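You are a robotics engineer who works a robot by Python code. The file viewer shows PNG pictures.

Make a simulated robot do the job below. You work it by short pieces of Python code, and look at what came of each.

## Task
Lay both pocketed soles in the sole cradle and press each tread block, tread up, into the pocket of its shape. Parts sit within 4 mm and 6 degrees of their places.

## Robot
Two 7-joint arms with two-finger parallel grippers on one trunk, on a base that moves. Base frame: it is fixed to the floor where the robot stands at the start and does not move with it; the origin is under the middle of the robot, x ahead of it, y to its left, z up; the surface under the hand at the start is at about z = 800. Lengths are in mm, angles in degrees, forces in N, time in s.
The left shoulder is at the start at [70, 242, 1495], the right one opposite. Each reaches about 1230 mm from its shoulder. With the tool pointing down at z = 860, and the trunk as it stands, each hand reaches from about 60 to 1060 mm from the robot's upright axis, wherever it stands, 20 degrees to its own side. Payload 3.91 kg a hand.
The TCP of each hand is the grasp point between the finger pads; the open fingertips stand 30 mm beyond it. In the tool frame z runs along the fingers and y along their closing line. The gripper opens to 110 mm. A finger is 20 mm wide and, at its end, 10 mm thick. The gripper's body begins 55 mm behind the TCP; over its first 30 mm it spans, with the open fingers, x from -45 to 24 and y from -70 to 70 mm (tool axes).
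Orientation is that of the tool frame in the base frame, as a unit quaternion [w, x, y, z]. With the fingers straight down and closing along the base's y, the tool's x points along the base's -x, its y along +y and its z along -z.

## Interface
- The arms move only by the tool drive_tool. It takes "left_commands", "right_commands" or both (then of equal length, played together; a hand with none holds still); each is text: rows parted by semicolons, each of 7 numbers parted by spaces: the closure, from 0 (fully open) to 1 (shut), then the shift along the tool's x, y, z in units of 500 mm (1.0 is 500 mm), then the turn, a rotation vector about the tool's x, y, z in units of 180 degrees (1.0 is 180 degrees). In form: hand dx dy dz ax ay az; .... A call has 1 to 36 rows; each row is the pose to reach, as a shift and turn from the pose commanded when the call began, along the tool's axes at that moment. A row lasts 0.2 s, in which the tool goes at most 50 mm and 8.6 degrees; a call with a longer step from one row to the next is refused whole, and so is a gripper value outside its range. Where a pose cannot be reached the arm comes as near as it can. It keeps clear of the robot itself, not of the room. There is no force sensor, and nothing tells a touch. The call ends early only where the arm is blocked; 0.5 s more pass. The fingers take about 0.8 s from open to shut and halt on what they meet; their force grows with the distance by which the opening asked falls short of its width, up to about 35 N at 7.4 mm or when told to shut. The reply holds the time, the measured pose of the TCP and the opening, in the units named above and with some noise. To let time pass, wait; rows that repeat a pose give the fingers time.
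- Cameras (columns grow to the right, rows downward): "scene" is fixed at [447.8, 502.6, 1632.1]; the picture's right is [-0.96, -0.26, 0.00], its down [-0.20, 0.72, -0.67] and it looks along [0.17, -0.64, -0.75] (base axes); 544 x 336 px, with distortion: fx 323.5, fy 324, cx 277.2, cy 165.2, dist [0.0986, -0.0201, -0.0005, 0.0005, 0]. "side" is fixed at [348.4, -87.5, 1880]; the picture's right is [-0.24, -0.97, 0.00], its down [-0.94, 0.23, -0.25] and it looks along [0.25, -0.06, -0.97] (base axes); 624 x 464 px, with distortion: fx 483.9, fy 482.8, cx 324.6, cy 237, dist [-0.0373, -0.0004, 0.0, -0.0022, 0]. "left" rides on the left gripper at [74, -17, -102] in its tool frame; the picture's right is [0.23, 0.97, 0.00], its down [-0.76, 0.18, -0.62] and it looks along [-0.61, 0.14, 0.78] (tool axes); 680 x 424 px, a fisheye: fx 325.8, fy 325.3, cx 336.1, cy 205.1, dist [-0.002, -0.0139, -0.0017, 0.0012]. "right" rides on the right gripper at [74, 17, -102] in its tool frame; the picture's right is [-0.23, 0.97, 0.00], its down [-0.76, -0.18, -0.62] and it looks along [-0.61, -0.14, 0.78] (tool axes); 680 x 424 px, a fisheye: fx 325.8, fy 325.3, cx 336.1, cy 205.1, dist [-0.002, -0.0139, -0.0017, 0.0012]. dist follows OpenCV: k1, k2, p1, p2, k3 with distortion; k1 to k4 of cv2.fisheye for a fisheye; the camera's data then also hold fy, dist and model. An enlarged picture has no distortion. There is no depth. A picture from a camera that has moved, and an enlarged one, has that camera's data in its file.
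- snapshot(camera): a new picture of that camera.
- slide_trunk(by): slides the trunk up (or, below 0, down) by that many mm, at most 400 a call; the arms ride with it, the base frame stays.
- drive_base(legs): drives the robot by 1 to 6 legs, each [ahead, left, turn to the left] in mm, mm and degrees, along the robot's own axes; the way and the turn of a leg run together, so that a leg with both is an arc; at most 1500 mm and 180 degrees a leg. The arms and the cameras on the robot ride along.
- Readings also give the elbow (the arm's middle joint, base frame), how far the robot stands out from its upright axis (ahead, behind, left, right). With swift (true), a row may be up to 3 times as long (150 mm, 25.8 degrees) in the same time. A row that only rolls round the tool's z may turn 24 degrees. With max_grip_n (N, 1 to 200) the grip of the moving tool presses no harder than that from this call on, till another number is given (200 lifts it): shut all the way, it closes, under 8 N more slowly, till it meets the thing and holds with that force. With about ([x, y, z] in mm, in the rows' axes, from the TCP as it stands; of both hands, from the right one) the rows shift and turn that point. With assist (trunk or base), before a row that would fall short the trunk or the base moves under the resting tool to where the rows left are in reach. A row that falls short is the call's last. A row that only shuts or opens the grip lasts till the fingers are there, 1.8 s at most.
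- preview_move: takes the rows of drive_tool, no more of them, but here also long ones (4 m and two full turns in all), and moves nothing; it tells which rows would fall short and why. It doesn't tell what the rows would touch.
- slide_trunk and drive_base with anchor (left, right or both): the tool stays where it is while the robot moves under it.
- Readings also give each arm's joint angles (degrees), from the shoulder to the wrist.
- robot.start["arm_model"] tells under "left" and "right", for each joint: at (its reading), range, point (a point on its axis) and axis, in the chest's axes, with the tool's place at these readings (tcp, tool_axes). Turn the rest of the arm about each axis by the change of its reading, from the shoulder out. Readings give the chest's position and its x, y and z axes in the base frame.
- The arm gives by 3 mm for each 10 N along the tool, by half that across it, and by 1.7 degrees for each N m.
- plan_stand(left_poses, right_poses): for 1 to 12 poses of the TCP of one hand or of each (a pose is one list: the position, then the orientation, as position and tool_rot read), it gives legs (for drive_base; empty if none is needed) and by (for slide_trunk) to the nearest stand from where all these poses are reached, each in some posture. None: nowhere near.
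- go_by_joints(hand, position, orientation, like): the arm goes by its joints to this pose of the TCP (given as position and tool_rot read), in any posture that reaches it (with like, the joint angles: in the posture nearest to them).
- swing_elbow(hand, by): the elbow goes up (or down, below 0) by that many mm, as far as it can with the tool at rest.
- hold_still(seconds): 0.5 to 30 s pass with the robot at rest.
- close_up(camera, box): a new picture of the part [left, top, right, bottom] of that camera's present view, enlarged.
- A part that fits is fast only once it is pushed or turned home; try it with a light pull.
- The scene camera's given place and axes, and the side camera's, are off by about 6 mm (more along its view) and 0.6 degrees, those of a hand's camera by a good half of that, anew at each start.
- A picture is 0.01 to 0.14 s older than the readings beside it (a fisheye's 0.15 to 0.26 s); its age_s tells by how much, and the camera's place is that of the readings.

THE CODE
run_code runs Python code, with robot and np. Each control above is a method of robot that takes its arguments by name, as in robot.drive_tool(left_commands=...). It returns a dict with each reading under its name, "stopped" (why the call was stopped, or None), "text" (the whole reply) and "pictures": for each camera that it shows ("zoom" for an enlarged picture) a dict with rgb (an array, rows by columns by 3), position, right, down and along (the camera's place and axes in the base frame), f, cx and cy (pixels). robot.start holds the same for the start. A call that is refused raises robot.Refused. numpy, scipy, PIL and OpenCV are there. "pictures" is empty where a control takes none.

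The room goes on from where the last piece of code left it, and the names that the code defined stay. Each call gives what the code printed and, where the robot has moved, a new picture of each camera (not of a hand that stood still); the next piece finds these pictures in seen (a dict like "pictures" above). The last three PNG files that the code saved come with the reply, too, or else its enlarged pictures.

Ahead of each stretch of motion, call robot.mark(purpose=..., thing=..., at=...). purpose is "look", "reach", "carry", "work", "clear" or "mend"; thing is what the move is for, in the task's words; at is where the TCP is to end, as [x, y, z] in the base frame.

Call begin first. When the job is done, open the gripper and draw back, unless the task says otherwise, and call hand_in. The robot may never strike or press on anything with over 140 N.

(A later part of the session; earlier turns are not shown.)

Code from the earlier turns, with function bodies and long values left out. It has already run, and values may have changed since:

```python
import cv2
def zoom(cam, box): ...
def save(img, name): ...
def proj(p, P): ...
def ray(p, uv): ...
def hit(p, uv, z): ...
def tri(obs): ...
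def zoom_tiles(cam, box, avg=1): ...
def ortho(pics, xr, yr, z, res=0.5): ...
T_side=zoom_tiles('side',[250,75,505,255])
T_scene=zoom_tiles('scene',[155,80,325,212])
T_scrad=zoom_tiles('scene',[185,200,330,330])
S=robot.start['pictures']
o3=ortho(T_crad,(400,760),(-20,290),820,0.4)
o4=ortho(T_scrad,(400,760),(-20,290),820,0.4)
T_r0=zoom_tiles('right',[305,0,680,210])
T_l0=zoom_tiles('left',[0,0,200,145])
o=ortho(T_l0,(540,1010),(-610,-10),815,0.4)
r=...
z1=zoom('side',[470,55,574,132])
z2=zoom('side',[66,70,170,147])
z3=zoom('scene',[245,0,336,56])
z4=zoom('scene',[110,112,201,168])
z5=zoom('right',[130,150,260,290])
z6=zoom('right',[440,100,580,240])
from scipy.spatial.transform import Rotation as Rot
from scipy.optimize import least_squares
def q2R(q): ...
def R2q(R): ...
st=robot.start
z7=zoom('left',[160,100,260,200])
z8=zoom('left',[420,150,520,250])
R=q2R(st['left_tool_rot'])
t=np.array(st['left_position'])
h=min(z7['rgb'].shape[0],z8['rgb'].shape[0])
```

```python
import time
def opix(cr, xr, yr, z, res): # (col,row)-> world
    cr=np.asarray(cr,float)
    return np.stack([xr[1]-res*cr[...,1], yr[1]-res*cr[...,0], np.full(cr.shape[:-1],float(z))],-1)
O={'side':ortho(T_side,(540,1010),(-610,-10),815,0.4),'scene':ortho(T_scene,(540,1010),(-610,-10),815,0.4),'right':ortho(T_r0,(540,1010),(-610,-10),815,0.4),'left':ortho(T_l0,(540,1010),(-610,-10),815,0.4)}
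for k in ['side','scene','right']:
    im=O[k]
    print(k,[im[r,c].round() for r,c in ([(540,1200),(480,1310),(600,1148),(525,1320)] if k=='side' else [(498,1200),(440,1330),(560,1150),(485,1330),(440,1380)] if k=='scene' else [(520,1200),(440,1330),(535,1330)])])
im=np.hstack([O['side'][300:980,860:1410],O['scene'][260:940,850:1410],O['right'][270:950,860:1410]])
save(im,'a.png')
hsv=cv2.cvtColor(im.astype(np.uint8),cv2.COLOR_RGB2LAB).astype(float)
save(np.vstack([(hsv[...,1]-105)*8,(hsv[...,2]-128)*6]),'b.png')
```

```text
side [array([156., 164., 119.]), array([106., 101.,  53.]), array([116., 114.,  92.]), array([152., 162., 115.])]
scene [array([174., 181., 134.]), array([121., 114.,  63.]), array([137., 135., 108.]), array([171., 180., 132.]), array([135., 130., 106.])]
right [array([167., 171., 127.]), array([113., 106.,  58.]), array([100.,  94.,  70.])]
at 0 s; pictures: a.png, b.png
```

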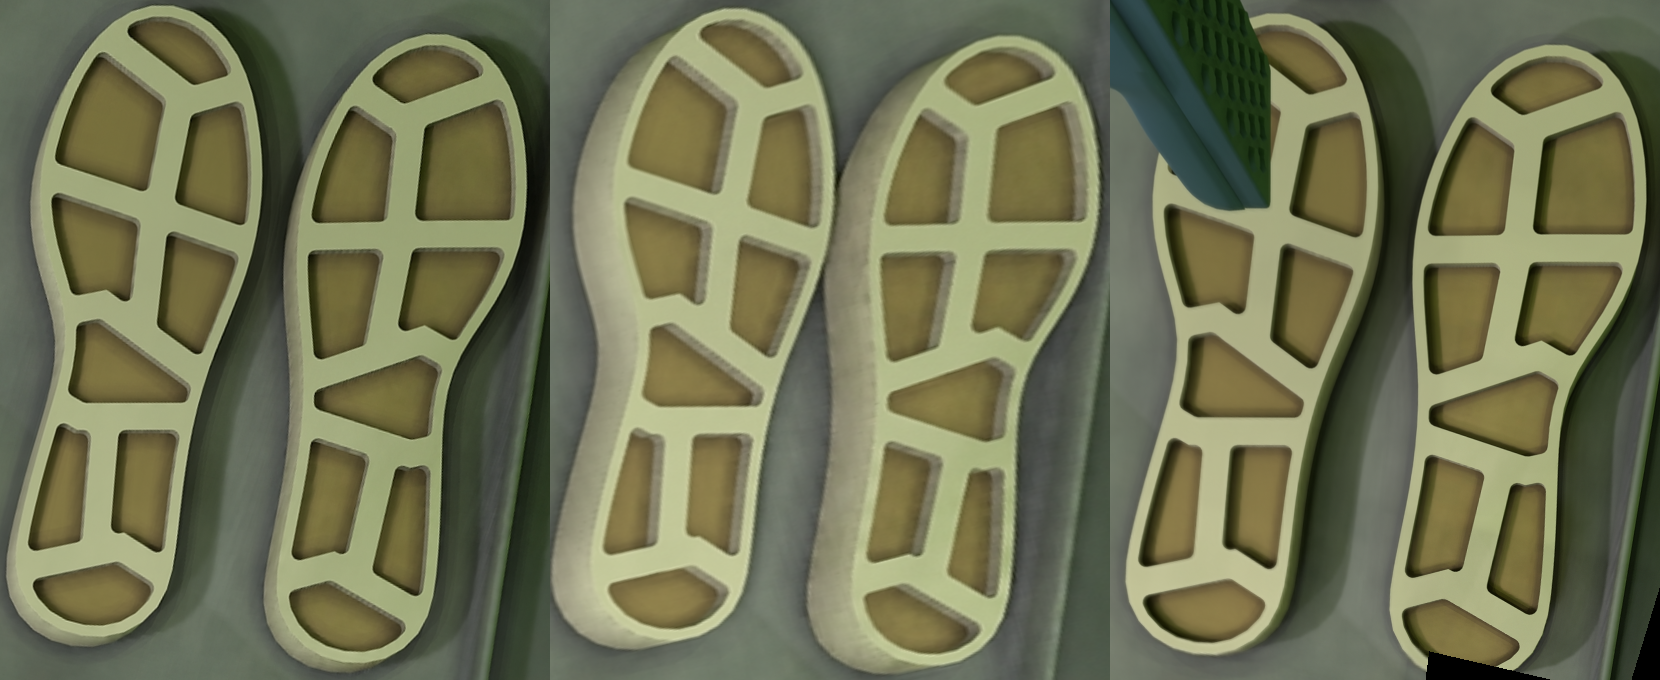

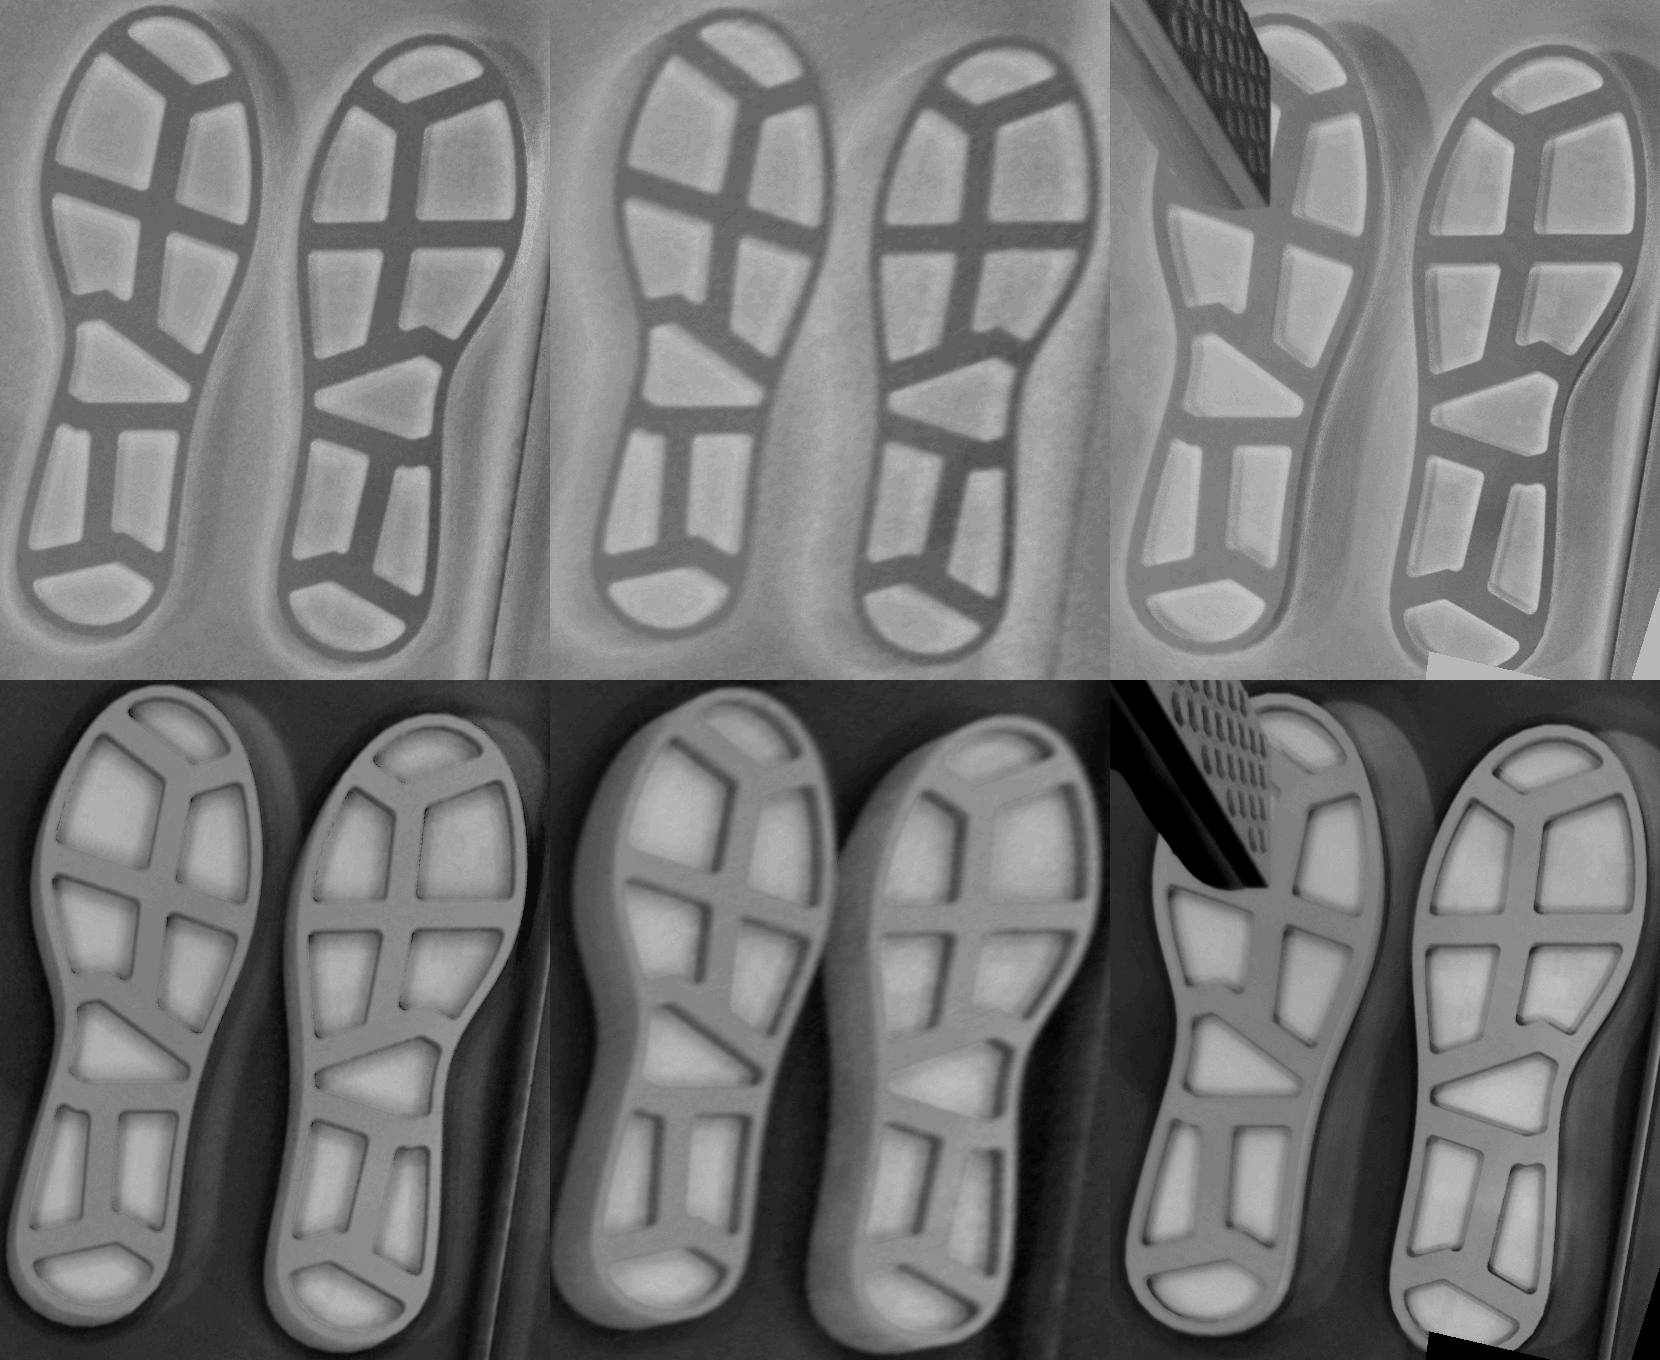

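```python
from scipy import ndimage as ndi
def lab(im): return cv2.cvtColor((np.clip(im,0,255)/255).astype(np.float32),cv2.COLOR_RGB2LAB)
def pocket_mask(im, seed):
    L=lab(im); a=ndi.gaussian_filter(L[...,1],0.8); 
    return L,a
seeds={'A':[(1040,350),(970,420),(1078,462),(955,545),(1055,590),(980,668),(918,790),(1005,785),(952,893)],
       'B':[(1287,367),(1212,468),(1325,465),(1203,600),(1308,588),(1245,697),(1188,798),(1265,828),(1205,918)]}
offs={'side':(0,0),'scene':(10,-38),'right':(5,-18),'left':(15,-18)}
def get_pocket(im, seed, half=95):
    c,r=seed; r0=max(r-half,0); sub=im[r0:r+half,c-half:c+half]
    L=lab(sub); a=ndi.gaussian_filter(L[...,1],0.8); l=L[...,0]
    top=(l>np.percentile(l,85))
    at=np.median(a[top]); ap=np.median(a[r-r0-4:r-r0+4,half-4:half+4])
    m=a>at+0.42*(ap-at)
    m=ndi.binary_opening(m,iterations=1)
    lb,n=ndi.label(m); k=lb[r-r0,half]
    mm=ndi.binary_fill_holes(lb==k)
    full=np.zeros(im.shape[:2],bool); full[r0:r+half,c-half:c+half]=mm
    return full
PM={}
for k in O:
    for s in 'AB':
        for i,sd in enumerate(seeds[s]):
            if k=='left' and not(s=='A' and i<2): continue
            if k=='right' and (s,i) in [('A',0),('A',1),('B',8)]: continue
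            m=get_pocket(O[k],(sd[0]+offs[k][0],sd[1]+offs[k][1])); PM[k,s,i]=m
for s in 'AB':
    for i in range(9):
        print(s,i,[(k,round(PM[k,s,i].sum()*0.16),np.round(ndi.center_of_mass(PM[k,s,i])[::-1],1).tolist()) for k in O if (k,s,i) in PM])
```

```text
A 0 [('side', 658, [1041.5, 347.8]), ('scene', 647, [1053.2, 311.1]), ('left', 671, [1062.4, 330.8])]
A 1 [('side', 1645, [972.6, 425.2]), ('scene', 1660, [984.9, 388.3]), ('left', 1684, [993.2, 408.9])]
A 2 [('side', 1170, [1077.4, 464.3]), ('scene', 1166, [1089.3, 427.4]), ('right', 1136, [1084.5, 445.9])]
A 3 [('side', 1116, [956.3, 546.3]), ('scene', 1097, [968.6, 510.5]), ('right', 1000, [963.7, 528.0])]
A 4 [('side', 1072, [1053.2, 588.6]), ('scene', 1059, [1065.5, 552.3]), ('right', 1037, [1059.2, 572.5])]
A 5 [('side', 1087, [979.8, 669.7]), ('scene', 1089, [992.7, 633.6]), ('right', 1075, [984.2, 654.5])]
A 6 [('side', 870, [922.3, 791.1]), ('scene', 859, [936.4, 755.4]), ('right', 830, [925.2, 776.9])]
A 7 [('side', 1035, [1004.2, 784.8]), ('scene', 1028, [1018.2, 748.3]), ('right', 995, [1008.0, 770.4])]
A 8 [('side', 866, [955.0, 893.3]), ('scene', 845, [969.3, 857.0]), ('right', 798, [960.0, 879.3])]
B 0 [('side', 660, [1286.2, 371.9]), ('scene', 651, [1297.4, 334.0]), ('right', 663, [1296.0, 353.3])]
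B 1 [('side', 1173, [1216.7, 471.7]), ('scene', 1180, [1228.8, 433.9]), ('right', 1164, [1225.2, 454.5])]
B 2 [('side', 1647, [1328.4, 466.8]), ('scene', 1675, [1340.4, 428.5]), ('right', 1663, [1337.9, 450.4])]
B 3 [('side', 1068, [1202.0, 597.7]), ('scene', 1065, [1214.5, 560.3]), ('right', 1006, [1210.6, 582.4])]
B 4 [('side', 1129, [1307.3, 586.9]), ('scene', 1111, [1320.0, 548.8]), ('right', 1132, [1315.5, 572.0])]
B 5 [('side', 1095, [1247.3, 697.5]), ('scene', 1095, [1260.4, 659.5]), ('right', 1108, [1253.5, 683.6])]
B 6 [('side', 1039, [1189.2, 799.3]), ('scene', 1025, [1202.9, 761.6]), ('right', 1037, [1194.2, 786.7])]
B 7 [('side', 885, [1265.3, 830.5]), ('scene', 866, [1279.4, 793.1]), ('right', 889, [1270.4, 818.9])]
B 8 [('side', 863, [1203.3, 917.8]), ('scene', 857, [1217.8, 880.4])]
at 0 s; pictures: none, as the robot has not moved
```

```python
def ncc(ref, pt, tgt, guess, h, s):
    c,r=map(int,pt); gc,gr=map(int,guess)
    T=ref[r-h:r+h+1,c-h:c+h+1].astype(np.float32); I=tgt[gr-h-s:gr+h+s+1,gc-h-s:gc+h+s+1].astype(np.float32)
    m=cv2.matchTemplate(I,T,cv2.TM_CCOEFF_NORMED); j,i=np.unravel_index(m.argmax(),m.shape)
    dx=dy=0
    if 0<i<m.shape[1]-1 and 0<j<m.shape[0]-1:
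        dx=0.5*(m[j,i-1]-m[j,i+1])/(m[j,i-1]-2*m[j,i]+m[j,i+1]); dy=0.5*(m[j-1,i]-m[j+1,i])/(m[j-1,i]-2*m[j,i]+m[j+1,i])
    else: return np.array([gc-s+i,gr-s+j]),0
    return np.array([gc-s+i+dx,gr-s+j+dy]),float(m.max())
Bseed=[(320,145),(485,245),(655,195),(848,205),(1078,228),(288,325),(605,395),(215,562),(400,535),(650,542),(373,703),(508,697),(732,760),(175,848),(348,875),(530,920),(697,932),(1228,1062)]
def hp(im):
    g=np.log(im.mean(-1)+3); return ndi.gaussian_filter(g,1.0)-ndi.gaussian_filter(g,4)
HP={k:hp(O[k]) for k in O}
AC={k:np.clip(ndi.gaussian_filter(lab(O[k])[...,1],0.8)-np.percentile(lab(O[k])[...,1][330:900,920:1100],12),0,4) for k in O}
PTS=[] # name, {cam: world point on ortho plane}
def W(cr): return opix(cr,(540,1010),(-610,-10),815,0.4)
for i,sd in enumerate(Bseed):
    d={'side':W(sd)}; out=[]
    for k,g in [('scene',(3,-33)),('right',(2,-21)),('left',(5,-18))]:
        q,sc=ncc(HP['side'],sd,HP[k],(sd[0]+g[0],sd[1]+g[1]),17,9); out.append((k,(q-sd).round(1).tolist(),round(sc,2)))
        if sc>0.5: d[k]=W(q)
    print(i,out)
    if len(d)>1: PTS.append(('blk',i,d))
for s in 'AB':
    for i,sd in enumerate(seeds[s]):
        d={'side':W(sd)}; out=[]
        for k in ['scene','right','left']:
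            if (k,s,i) not in PM: continue
            q,sc=ncc(AC['side'],sd,AC[k],(sd[0]+offs[k][0],sd[1]+offs[k][1]),62,12); out.append((k,(q-sd).round(1).tolist(),round(sc,2)))
            if sc>0.7: d[k]=W(q)
        print(s,i,out); PTS.append(('sole',(s,i),d))
H3,H4=hp(o3),hp(o4)
def WC(cr): return opix(cr,(400,760),(-20,290),820,0.4)
for sd in [(104,166),(324,198),(90,535),(325,588),(388,757),(345,788),(133,803),(631,771),(152,731),(656,500)]:
    q,sc=ncc(H3,sd,H4,(sd[0]+17,sd[1]-29),10,8); print(sd,(q-sd).round(1),round(sc,2))
    if sc>0.6: PTS.append(('crad',sd,{'side':WC(sd),'scene':WC(q)}))
```

```text
0 [('scene', [3.3, -32.1], 0.58), ('right', [5.3, -27.5], 0.85), ('left', [9.3, -17.8], 0.7)]
1 [('scene', [7.4, -31.2], 0.6), ('right', [5.7, -24.3], 0.81), ('left', [10.2, -17.0], 0.78)]
2 [('scene', [4.2, -34.7], 0.59), ('right', [4.2, -23.4], 0.56), ('left', [10.4, -17.9], 0.8)]
3 [('scene', [5.9, -36.9], 0.6), ('right', [-5.0, -22.3], 0.28), ('left', [-4, -26], 0)]
4 [('scene', [6.6, -35.6], 0.69), ('right', [-5.7, -22.2], 0.84), ('left', [12.6, -18.3], 0.78)]
5 [('scene', [6.6, -32.8], 0.73), ('right', [3.7, -25.2], 0.77), ('left', [10.0, -17.1], 0.72)]
6 [('scene', [7.2, -33.2], 0.4), ('right', [7.1, -20.9], 0.72), ('left', [11.1, -16.9], 0.5)]
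7 [('scene', [7.6, -32.3], 0.63), ('right', [2.1, -21.9], 0.86), ('left', [10.7, -15.9], 0.76)]
8 [('scene', [8.7, -34.2], 0.74), ('right', [4.1, -21.6], 0.88), ('left', [12.2, -16.6], 0.73)]
9 [('scene', [10.1, -33.9], 0.68), ('right', [7.1, -19.4], 0.79), ('left', [11.5, -16.4], 0.83)]
10 [('scene', [8.7, -33.1], 0.83), ('right', [2.9, -20.0], 0.84), ('left', [10.7, -15.0], 0.72)]
11 [('scene', [6.3, -33.2], 0.45), ('right', [4.7, -19.3], 0.78), ('left', [14, -14], 0)]
12 [('scene', [8.3, -34.8], 0.85), ('right', [5.4, -17.2], 0.86), ('left', [14, -14], 0)]
13 [('scene', [10.0, -32.6], 0.79), ('right', [1.3, -19.7], 0.79), ('left', [10.5, -14.1], 0.72)]
14 [('scene', [9.5, -33.1], 0.88), ('right', [1.2, -18.8], 0.82), ('left', [14, -13], 0)]
15 [('scene', [12, -32], 0), ('right', [4.0, -17.1], 0.86), ('left', [-4, -25], 0)]
16 [('scene', [9.1, -34.9], 0.82), ('right', [5.5, -15.9], 0.77), ('left', [12.5, -11.0], 0.16)]
17 [('scene', [8.5, -37.6], 0.63), ('right', [-7, -30], 0), ('left', [-4, -27], 0)]
A 0 [('scene', [11.8, -37.0], 0.95), ('left', [20.8, -17.4], 0.9)]
A 1 [('scene', [12.1, -36.9], 0.98), ('left', [20.3, -16.3], 0.93)]
A 2 [('scene', [12.2, -36.9], 0.97), ('right', [7.0, -18.4], 0.88)]
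A 3 [('scene', [12.3, -36.1], 0.98), ('right', [4.2, -18.4], 0.86)]
A 4 [('scene', [12.5, -36.1], 0.98), ('right', [9.4, -15.0], 0.73)]
A 5 [('scene', [13.0, -36.1], 0.99), ('right', [4.2, -15.2], 0.97)]
A 6 [('scene', [14.1, -35.8], 0.96), ('right', [3.1, -13.5], 0.96)]
A 7 [('scene', [14.6, -36.3], 0.93), ('right', [9.7, -14.7], 0.6)]
A 8 [('scene', [14.5, -36.2], 0.97), ('right', [3.2, -13.1], 0.9)]
B 0 [('scene', [10.7, -38.5], 0.9), ('right', [9.5, -18.4], 0.94)]
B 1 [('scene', [12.0, -37.9], 0.98), ('right', [8.2, -16.8], 0.95)]
B 2 [('scene', [12.1, -38.7], 0.98), ('right', [9.7, -16.3], 0.96)]
B 3 [('scene', [12.6, -37.6], 0.98), ('right', [6.9, -15.6], 0.96)]
B 4 [('scene', [12.7, -38.2], 0.99), ('right', [8.7, -15.2], 0.88)]
B 5 [('scene', [13.4, -37.9], 0.99), ('right', [6.2, -13.9], 0.97)]
B 6 [('scene', [13.9, -37.6], 0.99), ('right', [5.0, -12.9], 0.97)]
B 7 [('scene', [14.1, -37.4], 0.96), ('right', [5.0, -11.5], 0.96)]
B 8 [('scene', [14.4, -37.4], 0.98)]
(104, 166) [ 15.  -28.5] 0.98
(324, 198) [ 14.9 -29.5] 0.95
(90, 535) [ 17.7 -27.9] 0.99
(325, 588) [ 17.2 -29. ] 0.98
(388, 757) [ 18.9 -29.3] 0.99
(345, 788) [ 19.1 -29.2] 0.99
(133, 803) [ 19.6 -28.4] 0.98
(631, 771) [ 18.4 -30.9] 0.99
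(152, 731) [ 18.9 -28.6] 0.99
(656, 500) [ 16.6 -31. ] 0.95
at 0 s; pictures: none, as the robot has not moved
```

```python
def corr(p, x):
    q=dict(p); Rr=Rot.from_rotvec(np.radians(x[3:6])).as_matrix()
    q['position']=p['position']+x[:3]
    for k in ['right','down','along']: q[k]=Rr@p[k]
    return q
cams=['side','scene','right','left']
bad={('blk',4,'right'),('sole',('A',4),'right'),('sole',('A',3),'right'),('sole',('A',2),'right')}
obs=[]
for j,(g,i,d) in enumerate(PTS):
    for k,w in d.items():
        if (g,i,k) in bad: continue
        dd=w-S[k]['position']; obs.append((j,k,dd/np.linalg.norm(dd),0.25 if g!='blk' else 0.5))
fing=[]
for h,z,sy,uv in [('right',z5,-1,[(499,85),(572,217)]),('right',z6,1,[(45,184),(46,318)]),('left',z7,-1,[(405,170),(409,390)]),('left',z8,1,[(184,132),(86,316)])]:
    R=q2R(st[h+'_tool_rot']); t=np.array(st[h+'_position'])
    for sx,u in zip([10,-10],uv):
        fing.append((h,t+R@np.array([sx,55.5*sy,30]),ray(z,u)))
gi={'blk':0,'sole':1,'crad':2}
def resid(x):
    C={k:x[6*i:6*i+6] for i,k in enumerate(cams)}; zs=x[24:27]; P=x[27:].reshape(-1,2)
    RR={k:Rot.from_rotvec(np.radians(C[k][3:])).as_matrix() for k in cams}
    r=[]
    for j,k,d,s in obs:
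        d=RR[k]@d; c=S[k]['position']+C[k][:3]; z=zs[gi[PTS[j][0]]]
        r+=list(((c+d*(z-c[2])/d[2])[:2]-P[j])/s)
    for h,w,d in fing:
        r+=list(np.cross(w-S[h]['position']-C[h][:3],RR[h]@d)/1.0)
    for k in cams:
        f=1 if k in('side','scene') else 0.55
        r+=list(C[k][:3]/(6*f))+list(C[k][3:]/(0.5*f))
    return np.array(r)
x0=np.r_[np.zeros(24),815,822,820,np.array([d['side'][:2] for _,_,d in PTS]).ravel()]
sol=least_squares(resid,x0,loss='soft_l1')
print(sol.x[:24].reshape(4,6).round(2),sol.x[24:27], np.sqrt(np.mean(sol.fun**2)))
cov=np.linalg.inv(sol.jac.T@sol.jac); print(np.sqrt(np.diag(cov))[:31].round(2))
CC={k:sol.x[6*i:6*i+6] for i,k in enumerate(cams)}
```

```text
[[-1.88 -1.38  1.02 -0.01 -0.28 -0.17]
 [-6.4   6.01  2.66  0.   -0.1  -0.46]
 [-0.82  0.12 -1.08 -0.1   0.2   0.17]
 [-0.63  1.22  0.12  0.06 -0.04 -0.28]] [814.39296372 817.02010979 821.95569921] 0.37657971990268807
[2.22 2.53 1.76 0.1  0.12 0.12 1.87 1.63 1.91 0.06 0.06 0.11 0.73 0.62
 1.03 0.08 0.1  0.11 0.79 0.61 1.01 0.09 0.15 0.09 1.27 1.28 1.45 1.1
 0.66 1.02 0.62]
at 0 s; pictures: none, as the robot has not moved
```

```python
ZB,ZS,ZC=sol.x[24:27]
def cs(T,k): return [corr(p,CC[k]) for p in T]
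a=ortho(cs(T_scene,'scene'),(760,900),(-470,-340),ZS,0.15)
b=ortho(cs(T_scene,'scene'),(700,840),(-320,-190),ZB,0.15)
save((np.hstack([a,b])/255)**0.7*255,'a.png')
a=ortho(cs(T_scrad,'scene'),(430,570),(-10,120),ZC,0.15)
b=ortho(cs(T_scrad,'scene'),(420,560),(150,280),ZC,0.15)
save((np.hstack([a,b])/255)**0.7*255,'b.png')
a=ortho(cs(T_r0,'right'),(700,840),(-320,-190),ZB,0.15)
b=ortho(cs(T_side,'side'),(700,840),(-320,-190),ZB,0.15)
save((np.hstack([a,b])/255)**0.6*255,'c.png')
print(corr(S['scene'],CC['scene'])['position'])
```

```text
[ 441.39802061  508.61488407 1634.75583781]
at 0 s; pictures: a.png, b.png, c.png
```

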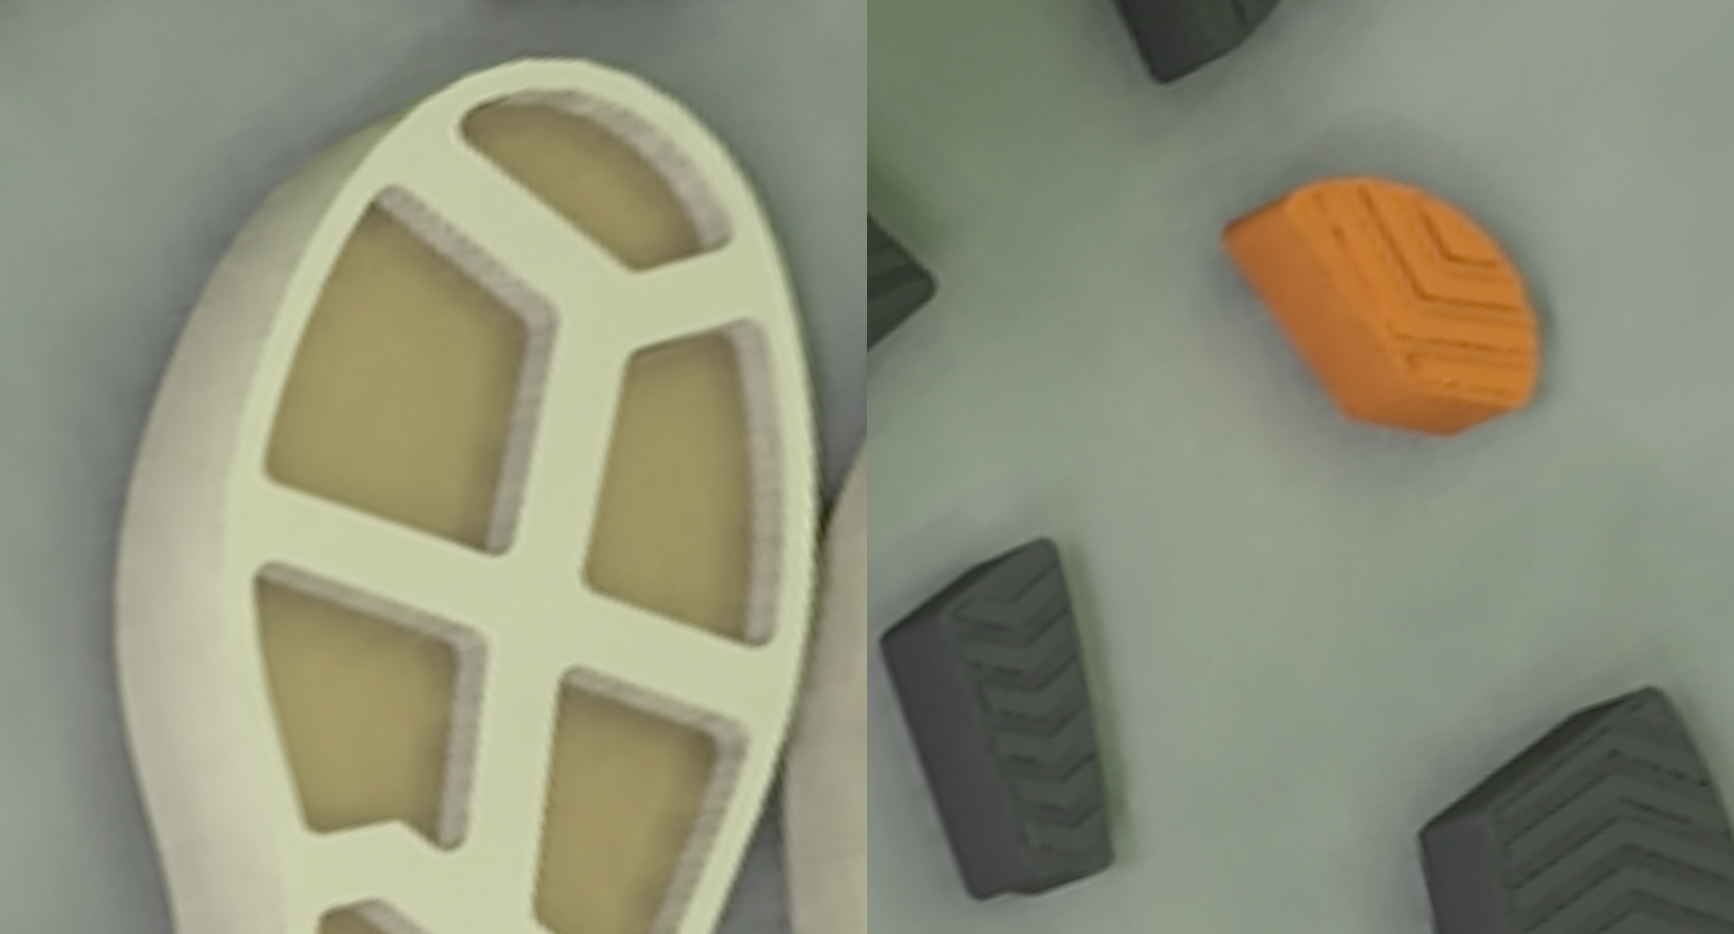

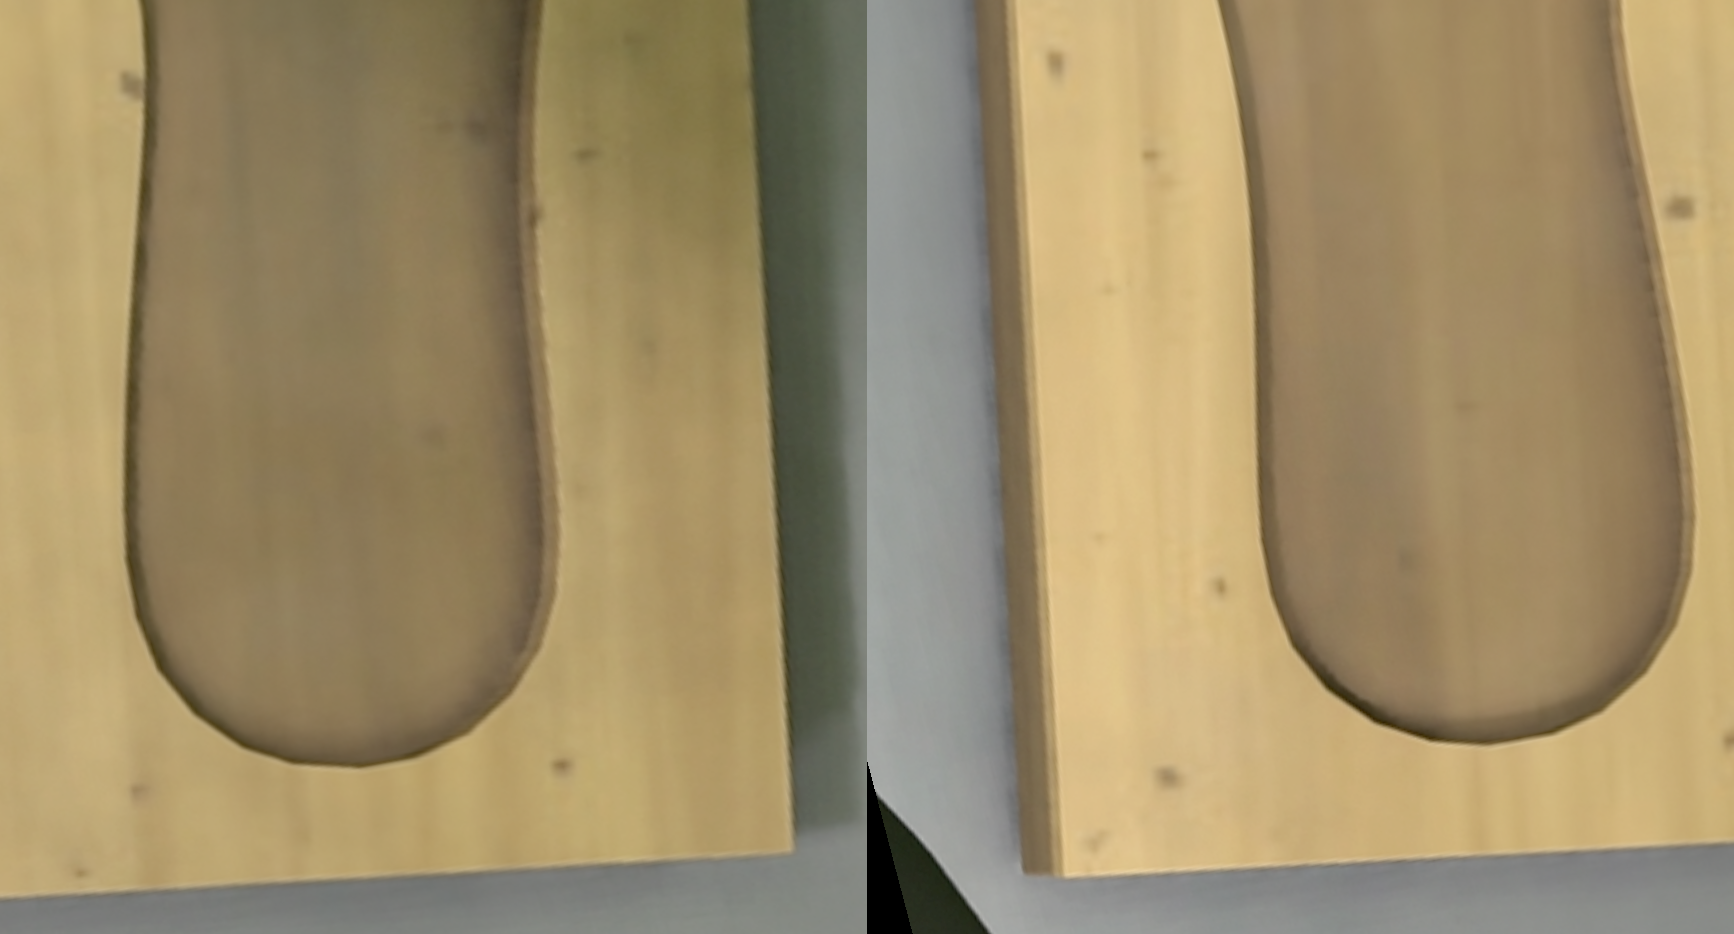

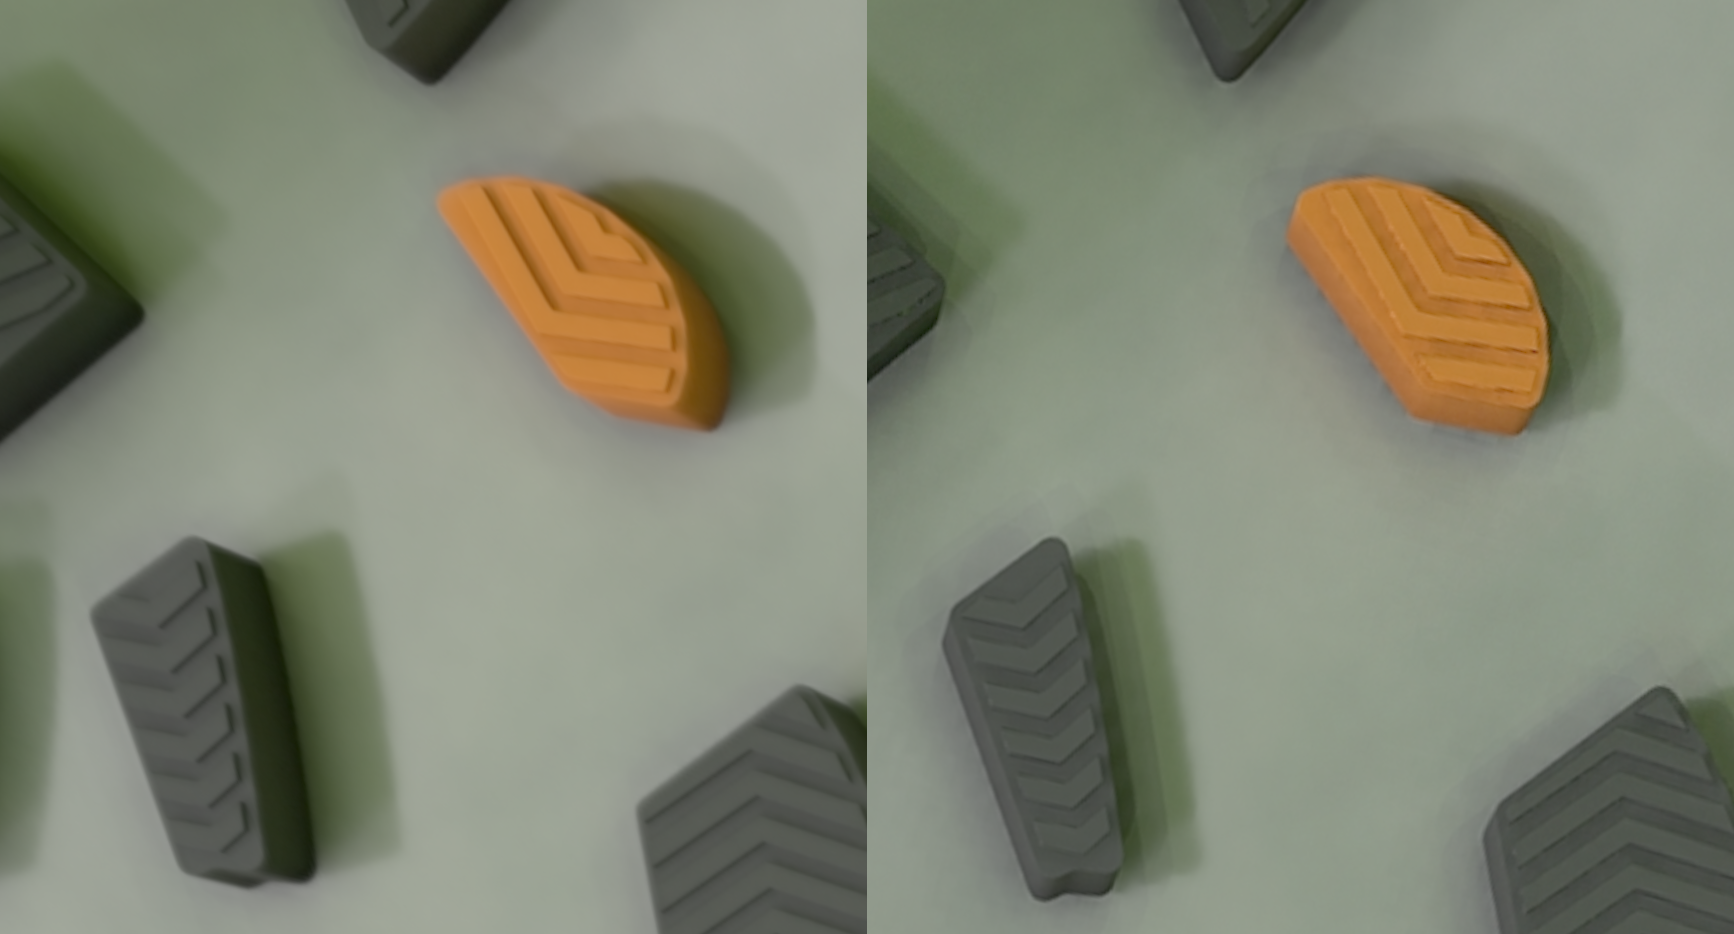

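```python
from scipy.interpolate import splprep, splev
def resample(P, ds=0.5):
    Q=np.vstack([P,P[:1]]); s=np.r_[0,np.cumsum(np.linalg.norm(np.diff(Q,axis=0),axis=1))]
    n=int(round(s[-1]/ds)); t=np.arange(n)*s[-1]/n
    return np.stack([np.interp(t,s,Q[:,0]),np.interp(t,s,Q[:,1])],1)
def area(P): return 0.5*np.sum(P[:,0]*np.roll(P[:,1],-1)-np.roll(P[:,0],-1)*P[:,1])
def centroid(P):
    c=P[:,0]*np.roll(P[:,1],-1)-np.roll(P[:,0],-1)*P[:,1]
    return ((P+np.roll(P,-1,0))*c[:,None]).sum(0)/(3*c.sum())
def ccw(P): return P if area(P)>0 else P[::-1].copy()
def smooth(P,s): return ndi.gaussian_filter1d(P,s,axis=0,mode='wrap')
def normals(P,k=1):
    t=np.roll(P,-k,0)-np.roll(P,k,0); t/=np.linalg.norm(t,axis=1,keepdims=True)
    return np.stack([t[:,1],-t[:,0]],1)  # outward for ccw
def R2(a): a=np.radians(a); return np.array([[np.cos(a),-np.sin(a)],[np.sin(a),np.cos(a)]])
def xf(P,pose): return P@R2(pose[2]).T+np.asarray(pose[:2])
def ixf(P,pose): return (P-np.asarray(pose[:2]))@R2(pose[2])
def sample(pics,P):
    acc=np.zeros(P.shape[:-1]+(3,)); w=np.zeros(P.shape[:-1])
    for p in pics:
        uv=proj(p,P); H,Wd=p['rgb'].shape[:2]
        ww=np.clip(np.minimum(np.minimum(uv[...,0],Wd-1-uv[...,0]),np.minimum(uv[...,1],H-1-uv[...,1]))-1,0,30)
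        m=ww>0
        if not m.any(): continue
        u=uv[m]
        v=np.stack([ndi.map_coordinates(p['rgb'][...,c],[u[:,1],u[:,0]],order=1,output=float) for c in range(3)],-1)
        acc[m]+=v*ww[m][:,None]; w+=ww
    out=acc/np.maximum(w,1e-9)[...,None]; out[w<=0]=np.nan
    return out
def at_z(P,z): return np.concatenate([P,np.full(P.shape[:-1]+(1,),float(z))],-1)
def mask_contours(m,xr,yr,res,minA=300):
    cs_,hier=cv2.findContours(m.astype(np.uint8),cv2.RETR_LIST,cv2.CHAIN_APPROX_NONE)
    out=[]
    for c in cs_:
        P=opix(c[:,0,:],xr,yr,0,res)[:,:2]
        if len(P)>20 and abs(area(P))>minA: out.append(smooth(resample(ccw(P),0.5),1.0))
    return out
T_side2=T_side+zoom_tiles('side',[385,98,489,215])+zoom_tiles('side',[382,95,492,218])
xr,yr=(600,900),(-580,-350)
im=ortho(cs(T_side2,'side'),xr,yr,ZS,0.2); L=lab(im)
a=ndi.gaussian_filter(L[...,1],1.5); l=ndi.gaussian_filter(L[...,0],0.7)
m=(a<-8.3)&(l>50)
m=ndi.binary_opening(m,iterations=2)
cont=mask_contours(m,xr,yr,0.2)
print([(round(area(c)),centroid(c).round(1).tolist()) for c in cont])
def draw(im,P,xr,yr,res,col=(255,0,0),closed=True):
    uv=np.stack([(yr[1]-P[:,1])/res,(xr[1]-P[:,0])/res],1)
    cv2.polylines(im,[np.round(uv*16).astype(np.int32)],closed,col,1,cv2.LINE_AA,4)
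v=im.astype(np.uint8).copy()
for c in cont: draw(v,c,xr,yr,0.2)
save(v,'a.png')
```

```text
[(889, [645.0, -493.9]), (926, [655.2, -394.6]), (897, [680.0, -518.8]), (1075, [692.6, -488.4]), (1110, [698.6, -414.5]), (945, [696.1, -381.7]), (1115, [733.3, -511.9]), (1161, [744.8, -405.0]), (1108, [773.4, -493.9]), (1144, [777.6, -536.2]), (1133, [777.2, -434.4]), (1174, [794.3, -395.7]), (1198, [824.0, -500.1]), (1202, [827.1, -444.4]), (1670, [825.8, -544.8]), (1682, [842.9, -402.5]), (683, [863.9, -528.1]), (16616, [760.0, -513.9]), (692, [873.9, -430.2]), (16555, [770.9, -411.2])]
at 0 s; pictures: a.png
```

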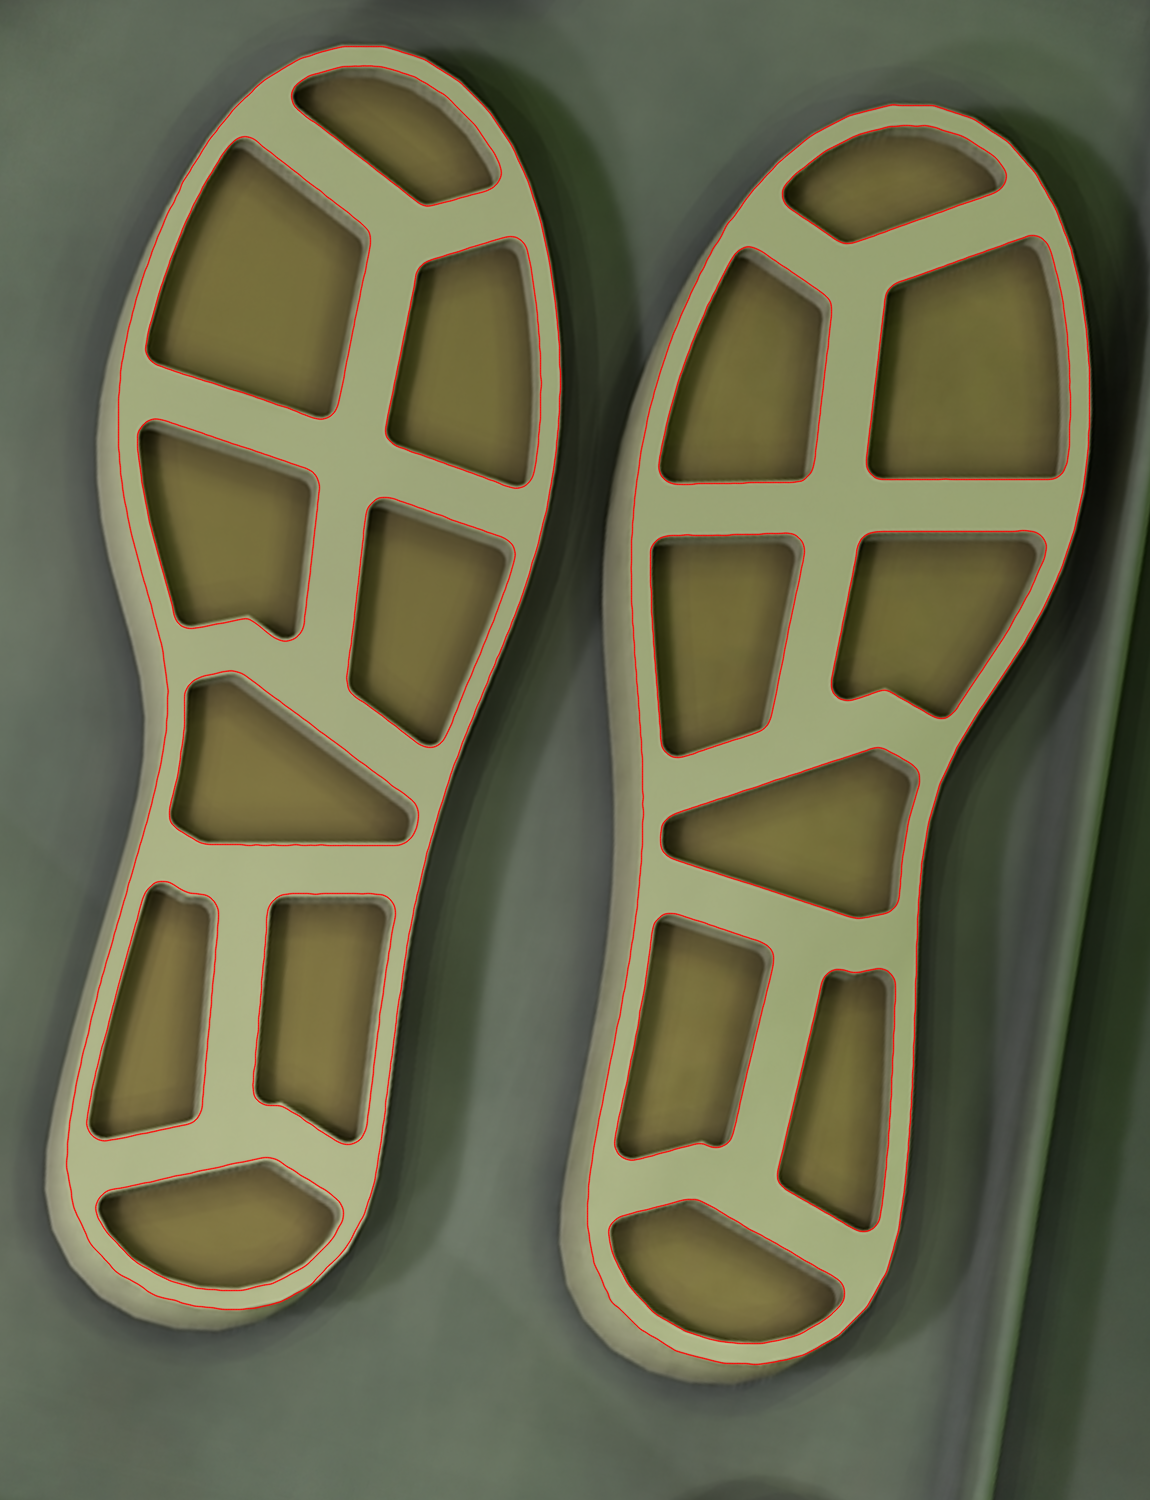

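```python
from scipy.spatial import cKDTree
def lum(c): return c@np.array([0.3,0.55,0.15])
def refine(P,pics,z,sign,rng=0.9,feat=lum,sm=1.5):
    N=normals(P,2); ts=np.arange(-rng-0.4,rng+0.41,0.05)
    v=feat(sample(pics,at_z(P[:,None]+ts[None,:,None]*N[:,None],z)))
    v=ndi.gaussian_filter1d(v,1.0,axis=0,mode='wrap')
    g=ndi.gaussian_filter1d(v,2.5,axis=1,order=1)*sign
    g[:,np.abs(ts)>rng]=-1e9
    d=ts[np.nanargmax(np.nan_to_num(g,nan=-1e8),1)]
    d=ndi.median_filter(d,5,mode='wrap')
    return resample(smooth(P+d[:,None]*N,sm),0.5)
def icp(P,Q,pose,it=30,off=False):
    # fit xf(P,pose) onto Q (point to line), optional uniform offset
    T=cKDTree(Q); NQ=normals(Q,2); x=np.r_[pose,0.0]
    for _ in range(it):
        X=xf(P,x[:3]); _,j=T.query(X); n=NQ[j]; r=((X-Q[j])*n).sum(1)+x[3]
        d=X-x[:2]; J=np.c_[n,np.radians(1)*(d[:,0]*n[:,1]-d[:,1]*n[:,0]),np.ones(len(X))*(1 if off else 0)]
        w=1/np.sqrt(1+(r/0.5)**2)
        dx=np.linalg.lstsq(J*w[:,None],-r*w,rcond=None)[0]; x+=dx
        if np.abs(dx).max()<1e-3: break
    return x,np.sqrt(np.mean(r**2))
CS=cs(T_side2,'side')
names=['toe','big','fore','notch','trap','tri','thin','rect','heel']
order={'A':[0,1,2,3,4,5,6,7,8],'B':[0,2,1,4,3,5,7,6,8]}
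raw={}
for s,oc in [('A',(770.9,-411.2)),('B',(760,-513.9))]:
    big=[c for c in cont if area(c)>10000]; out=min(big,key=lambda c:np.linalg.norm(centroid(c)-oc))
    raw[s,'out']=refine(out,CS,ZS,-1,0.6)
    for n,i in zip(names,order[s]):
        w=W(seeds[s][i])[:2]+[5,-4]
        c=min([c for c in cont if area(c)<10000],key=lambda c:np.linalg.norm(centroid(c)-w))
        raw[s,n]=refine(c,CS,ZS,1)
def mirror(P): return (P*[1,-1])[::-1].copy()
cA=centroid(raw['A','out']); u=np.linalg.svd(raw['A','out']-cA,full_matrices=False)[2][0]; u*=np.sign(u[0])
poseA=np.r_[cA,np.degrees(np.arctan2(u[1],u[0]))]
M={('A',n):ixf(raw['A',n],poseA) for n in names+['out']}
x,e=icp(mirror(M['A','out']),raw['B','out'],np.r_[centroid(raw['B','out']),-10]); poseB=x[:3]; print(poseA,poseB,e)
for n in names+['out']:
    Bm=mirror(ixf(raw['B',n],poseB)); A=M['A',n]
    _,j=cKDTree(Bm).query(A); NB=normals(Bm,2); d=((Bm[j]-A)*NB[j]).sum(1)
    M['A',n]=resample(smooth(A+0.5*d[:,None]*NB[j],0.7),0.5); M['B',n]=mirror(M['A',n])
    print(n,round(area(A)),round(area(Bm)),np.round([d.mean(),d.std()],2),centroid(M['A',n]).round(1))
# blocks: visual hull of silhouettes on the top plane
def block_hull(c,views,z,res=0.15,half=38):
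    xr=(c[0]-half,c[0]+half); yr=(c[1]-half,c[1]+half); tot=None
    for pics in views:
        im=ortho(pics,xr,yr,z,res); L=lab(im); n=im.shape[0]//2
        if L[n,n,1]>5: f=ndi.gaussian_filter(L[...,1],1); m=f>0.5*(np.median(f[n-15:n+15,n-15:n+15])+np.median(f))-4
        else:
            f=ndi.gaussian_filter(im[...,1],1); m=f<0.5*(np.median(f[n-25:n+25,n-25:n+25])+np.median(f)*0.85)
        tot=m if tot is None else tot&m
    lb,_=ndi.label(ndi.binary_opening(tot,iterations=4)); m=ndi.binary_fill_holes(lb==lb[n,n])
    return max(mask_contours(m,xr,yr,res),key=area)
BH=[]
for j,(g,i,d) in enumerate(PTS):
    if g!='blk': continue
    c=sol.x[27:].reshape(-1,2)[j]
    views=[CS,cs(T_scene,'scene')]+([cs(T_r0,'right')] if i not in(2,3,17) else [])
    BH.append(block_hull(c,views,ZB-0.6))
match={}
for i,H in enumerate(BH):
    res=[]
    for s in 'AB':
        for n in names:
            P=M[s,n]-centroid(M[s,n])
            if not 0.65<area(H)/area(P)<1.15: continue
            best=min([icp(P[::3],H,np.r_[centroid(H),a],12,True) for a in range(0,360,20)],key=lambda t:t[1])
            res.append((best[1],s,n,best[0]))
    res.sort(key=lambda t:t[0]); match[i]=res[0]
    print(i,round(area(H)),[(round(e,2),s,n) for e,s,n,_ in res[:3]],res[0][3].round(2))
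```

```text
[ 770.71700969 -411.09905108   -8.45551027] [ 760.03761147 -513.91337657   -9.66310876] 0.0718198836994305
toe 660 660 [0.   0.08] [104.8  -3.6]
big 1634 1631 [-0.02  0.08] [70.1 19.3]
fore 1160 1159 [-0.01  0.07] [ 60.7 -24.4]
notch 1119 1117 [-0.01  0.08] [21.1 18.9]
trap 1068 1074 [0.04 0.09] [  9.9 -22. ]
tri 1087 1087 [0.   0.05] [-26.7   2.5]
thin 878 877 [-0.01  0.04] [-78.1  18.3]
rect 1036 1037 [0.   0.05] [-70.8 -13.8]
heel 861 859 [-0.02  0.03] [-116.8   -0.5]
out 16767 16750 [-0.03  0.07] [-0. -0.]
0 946 [(np.float64(0.45), 'B', 'notch'), (np.float64(1.9), 'A', 'notch'), (np.float64(1.93), 'A', 'heel')] [ 957.04 -140.24  217.02   -1.38]
1 956 [(np.float64(0.26), 'B', 'tri'), (np.float64(1.39), 'A', 'tri'), (np.float64(1.74), 'A', 'trap')] [ 916.16 -207.22   88.62   -1.  ]
2 1078 [(np.float64(2.33), 'A', 'rect'), (np.float64(2.38), 'B', 'rect'), (np.float64(3.12), 'B', 'fore')] [ 938.34 -276.58  340.99   -1.12]
3 1280 [(np.float64(1.43), 'B', 'notch'), (np.float64(1.77), 'B', 'big'), (np.float64(2.19), 'A', 'notch')] [ 9.3181e+02 -3.4993e+02 -1.2170e+01  9.2000e-01]
4 1055 [(np.float64(1.1), 'A', 'trap'), (np.float64(1.21), 'B', 'fore'), (np.float64(1.9), 'B', 'trap')] [ 9.1930e+02 -4.4483e+02  1.0001e+02 -1.1000e-01]
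5 932 [(np.float64(0.95), 'A', 'trap'), (np.float64(0.98), 'A', 'fore'), (np.float64(1.21), 'B', 'trap')] [ 884.03 -128.89   35.02   -1.4 ]
6 708 [(np.float64(0.13), 'B', 'thin'), (np.float64(1.46), 'A', 'thin'), (np.float64(1.85), 'B', 'toe')] [ 856.39 -255.4   316.43   -1.36]
7 998 [(np.float64(0.2), 'A', 'tri'), (np.float64(1.38), 'B', 'tri'), (np.float64(1.98), 'B', 'fore')] [ 7.8762e+02 -9.6980e+01  2.3665e+02 -6.4000e-01]
8 1421 [(np.float64(0.17), 'A', 'big'), (np.float64(2.42), 'B', 'big')] [ 799.67 -173.5    49.58   -1.39]
9 772 [(np.float64(0.49), 'B', 'heel'), (np.float64(1.38), 'A', 'heel'), (np.float64(1.7), 'B', 'fore')] [ 797.12 -275.13  143.3    -0.85]
10 970 [(np.float64(0.29), 'A', 'fore'), (np.float64(1.28), 'B', 'trap'), (np.float64(1.29), 'A', 'trap')] [ 731.54 -162.79  -12.94   -1.47]
11 699 [(np.float64(0.42), 'A', 'thin'), (np.float64(1.32), 'B', 'thin'), (np.float64(1.99), 'B', 'toe')] [ 734.03 -216.79  196.45   -1.52]
12 1420 [(np.float64(0.23), 'B', 'big'), (np.float64(2.43), 'A', 'big')] [ 708.47 -304.85    7.65   -1.39]
13 941 [(np.float64(0.23), 'B', 'fore'), (np.float64(1.28), 'A', 'trap'), (np.float64(1.29), 'B', 'trap')] [674.71 -81.06  31.21  -1.65]
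14 892 [(np.float64(0.27), 'B', 'trap'), (np.float64(1.24), 'A', 'fore'), (np.float64(1.39), 'B', 'fore')] [ 663.33 -151.88   -1.97   -1.41]
15 746 [(np.float64(0.1), 'A', 'heel'), (np.float64(0.42), 'B', 'toe'), (np.float64(1.37), 'A', 'toe')] [ 646.22 -224.95  118.78   -1.01]
16 582 [(np.float64(0.22), 'B', 'toe'), (np.float64(0.4), 'A', 'heel'), (np.float64(1.45), 'A', 'toe')] [ 639.7  -291.89  162.96   -0.77]
17 708 [(np.float64(0.5), 'A', 'toe'), (np.float64(0.54), 'B', 'heel'), (np.float64(1.4), 'A', 'heel')] [ 5.8678e+02 -5.0411e+02  1.1700e+01  4.2000e-01]
at 0 s; pictures: none, as the robot has not moved
```

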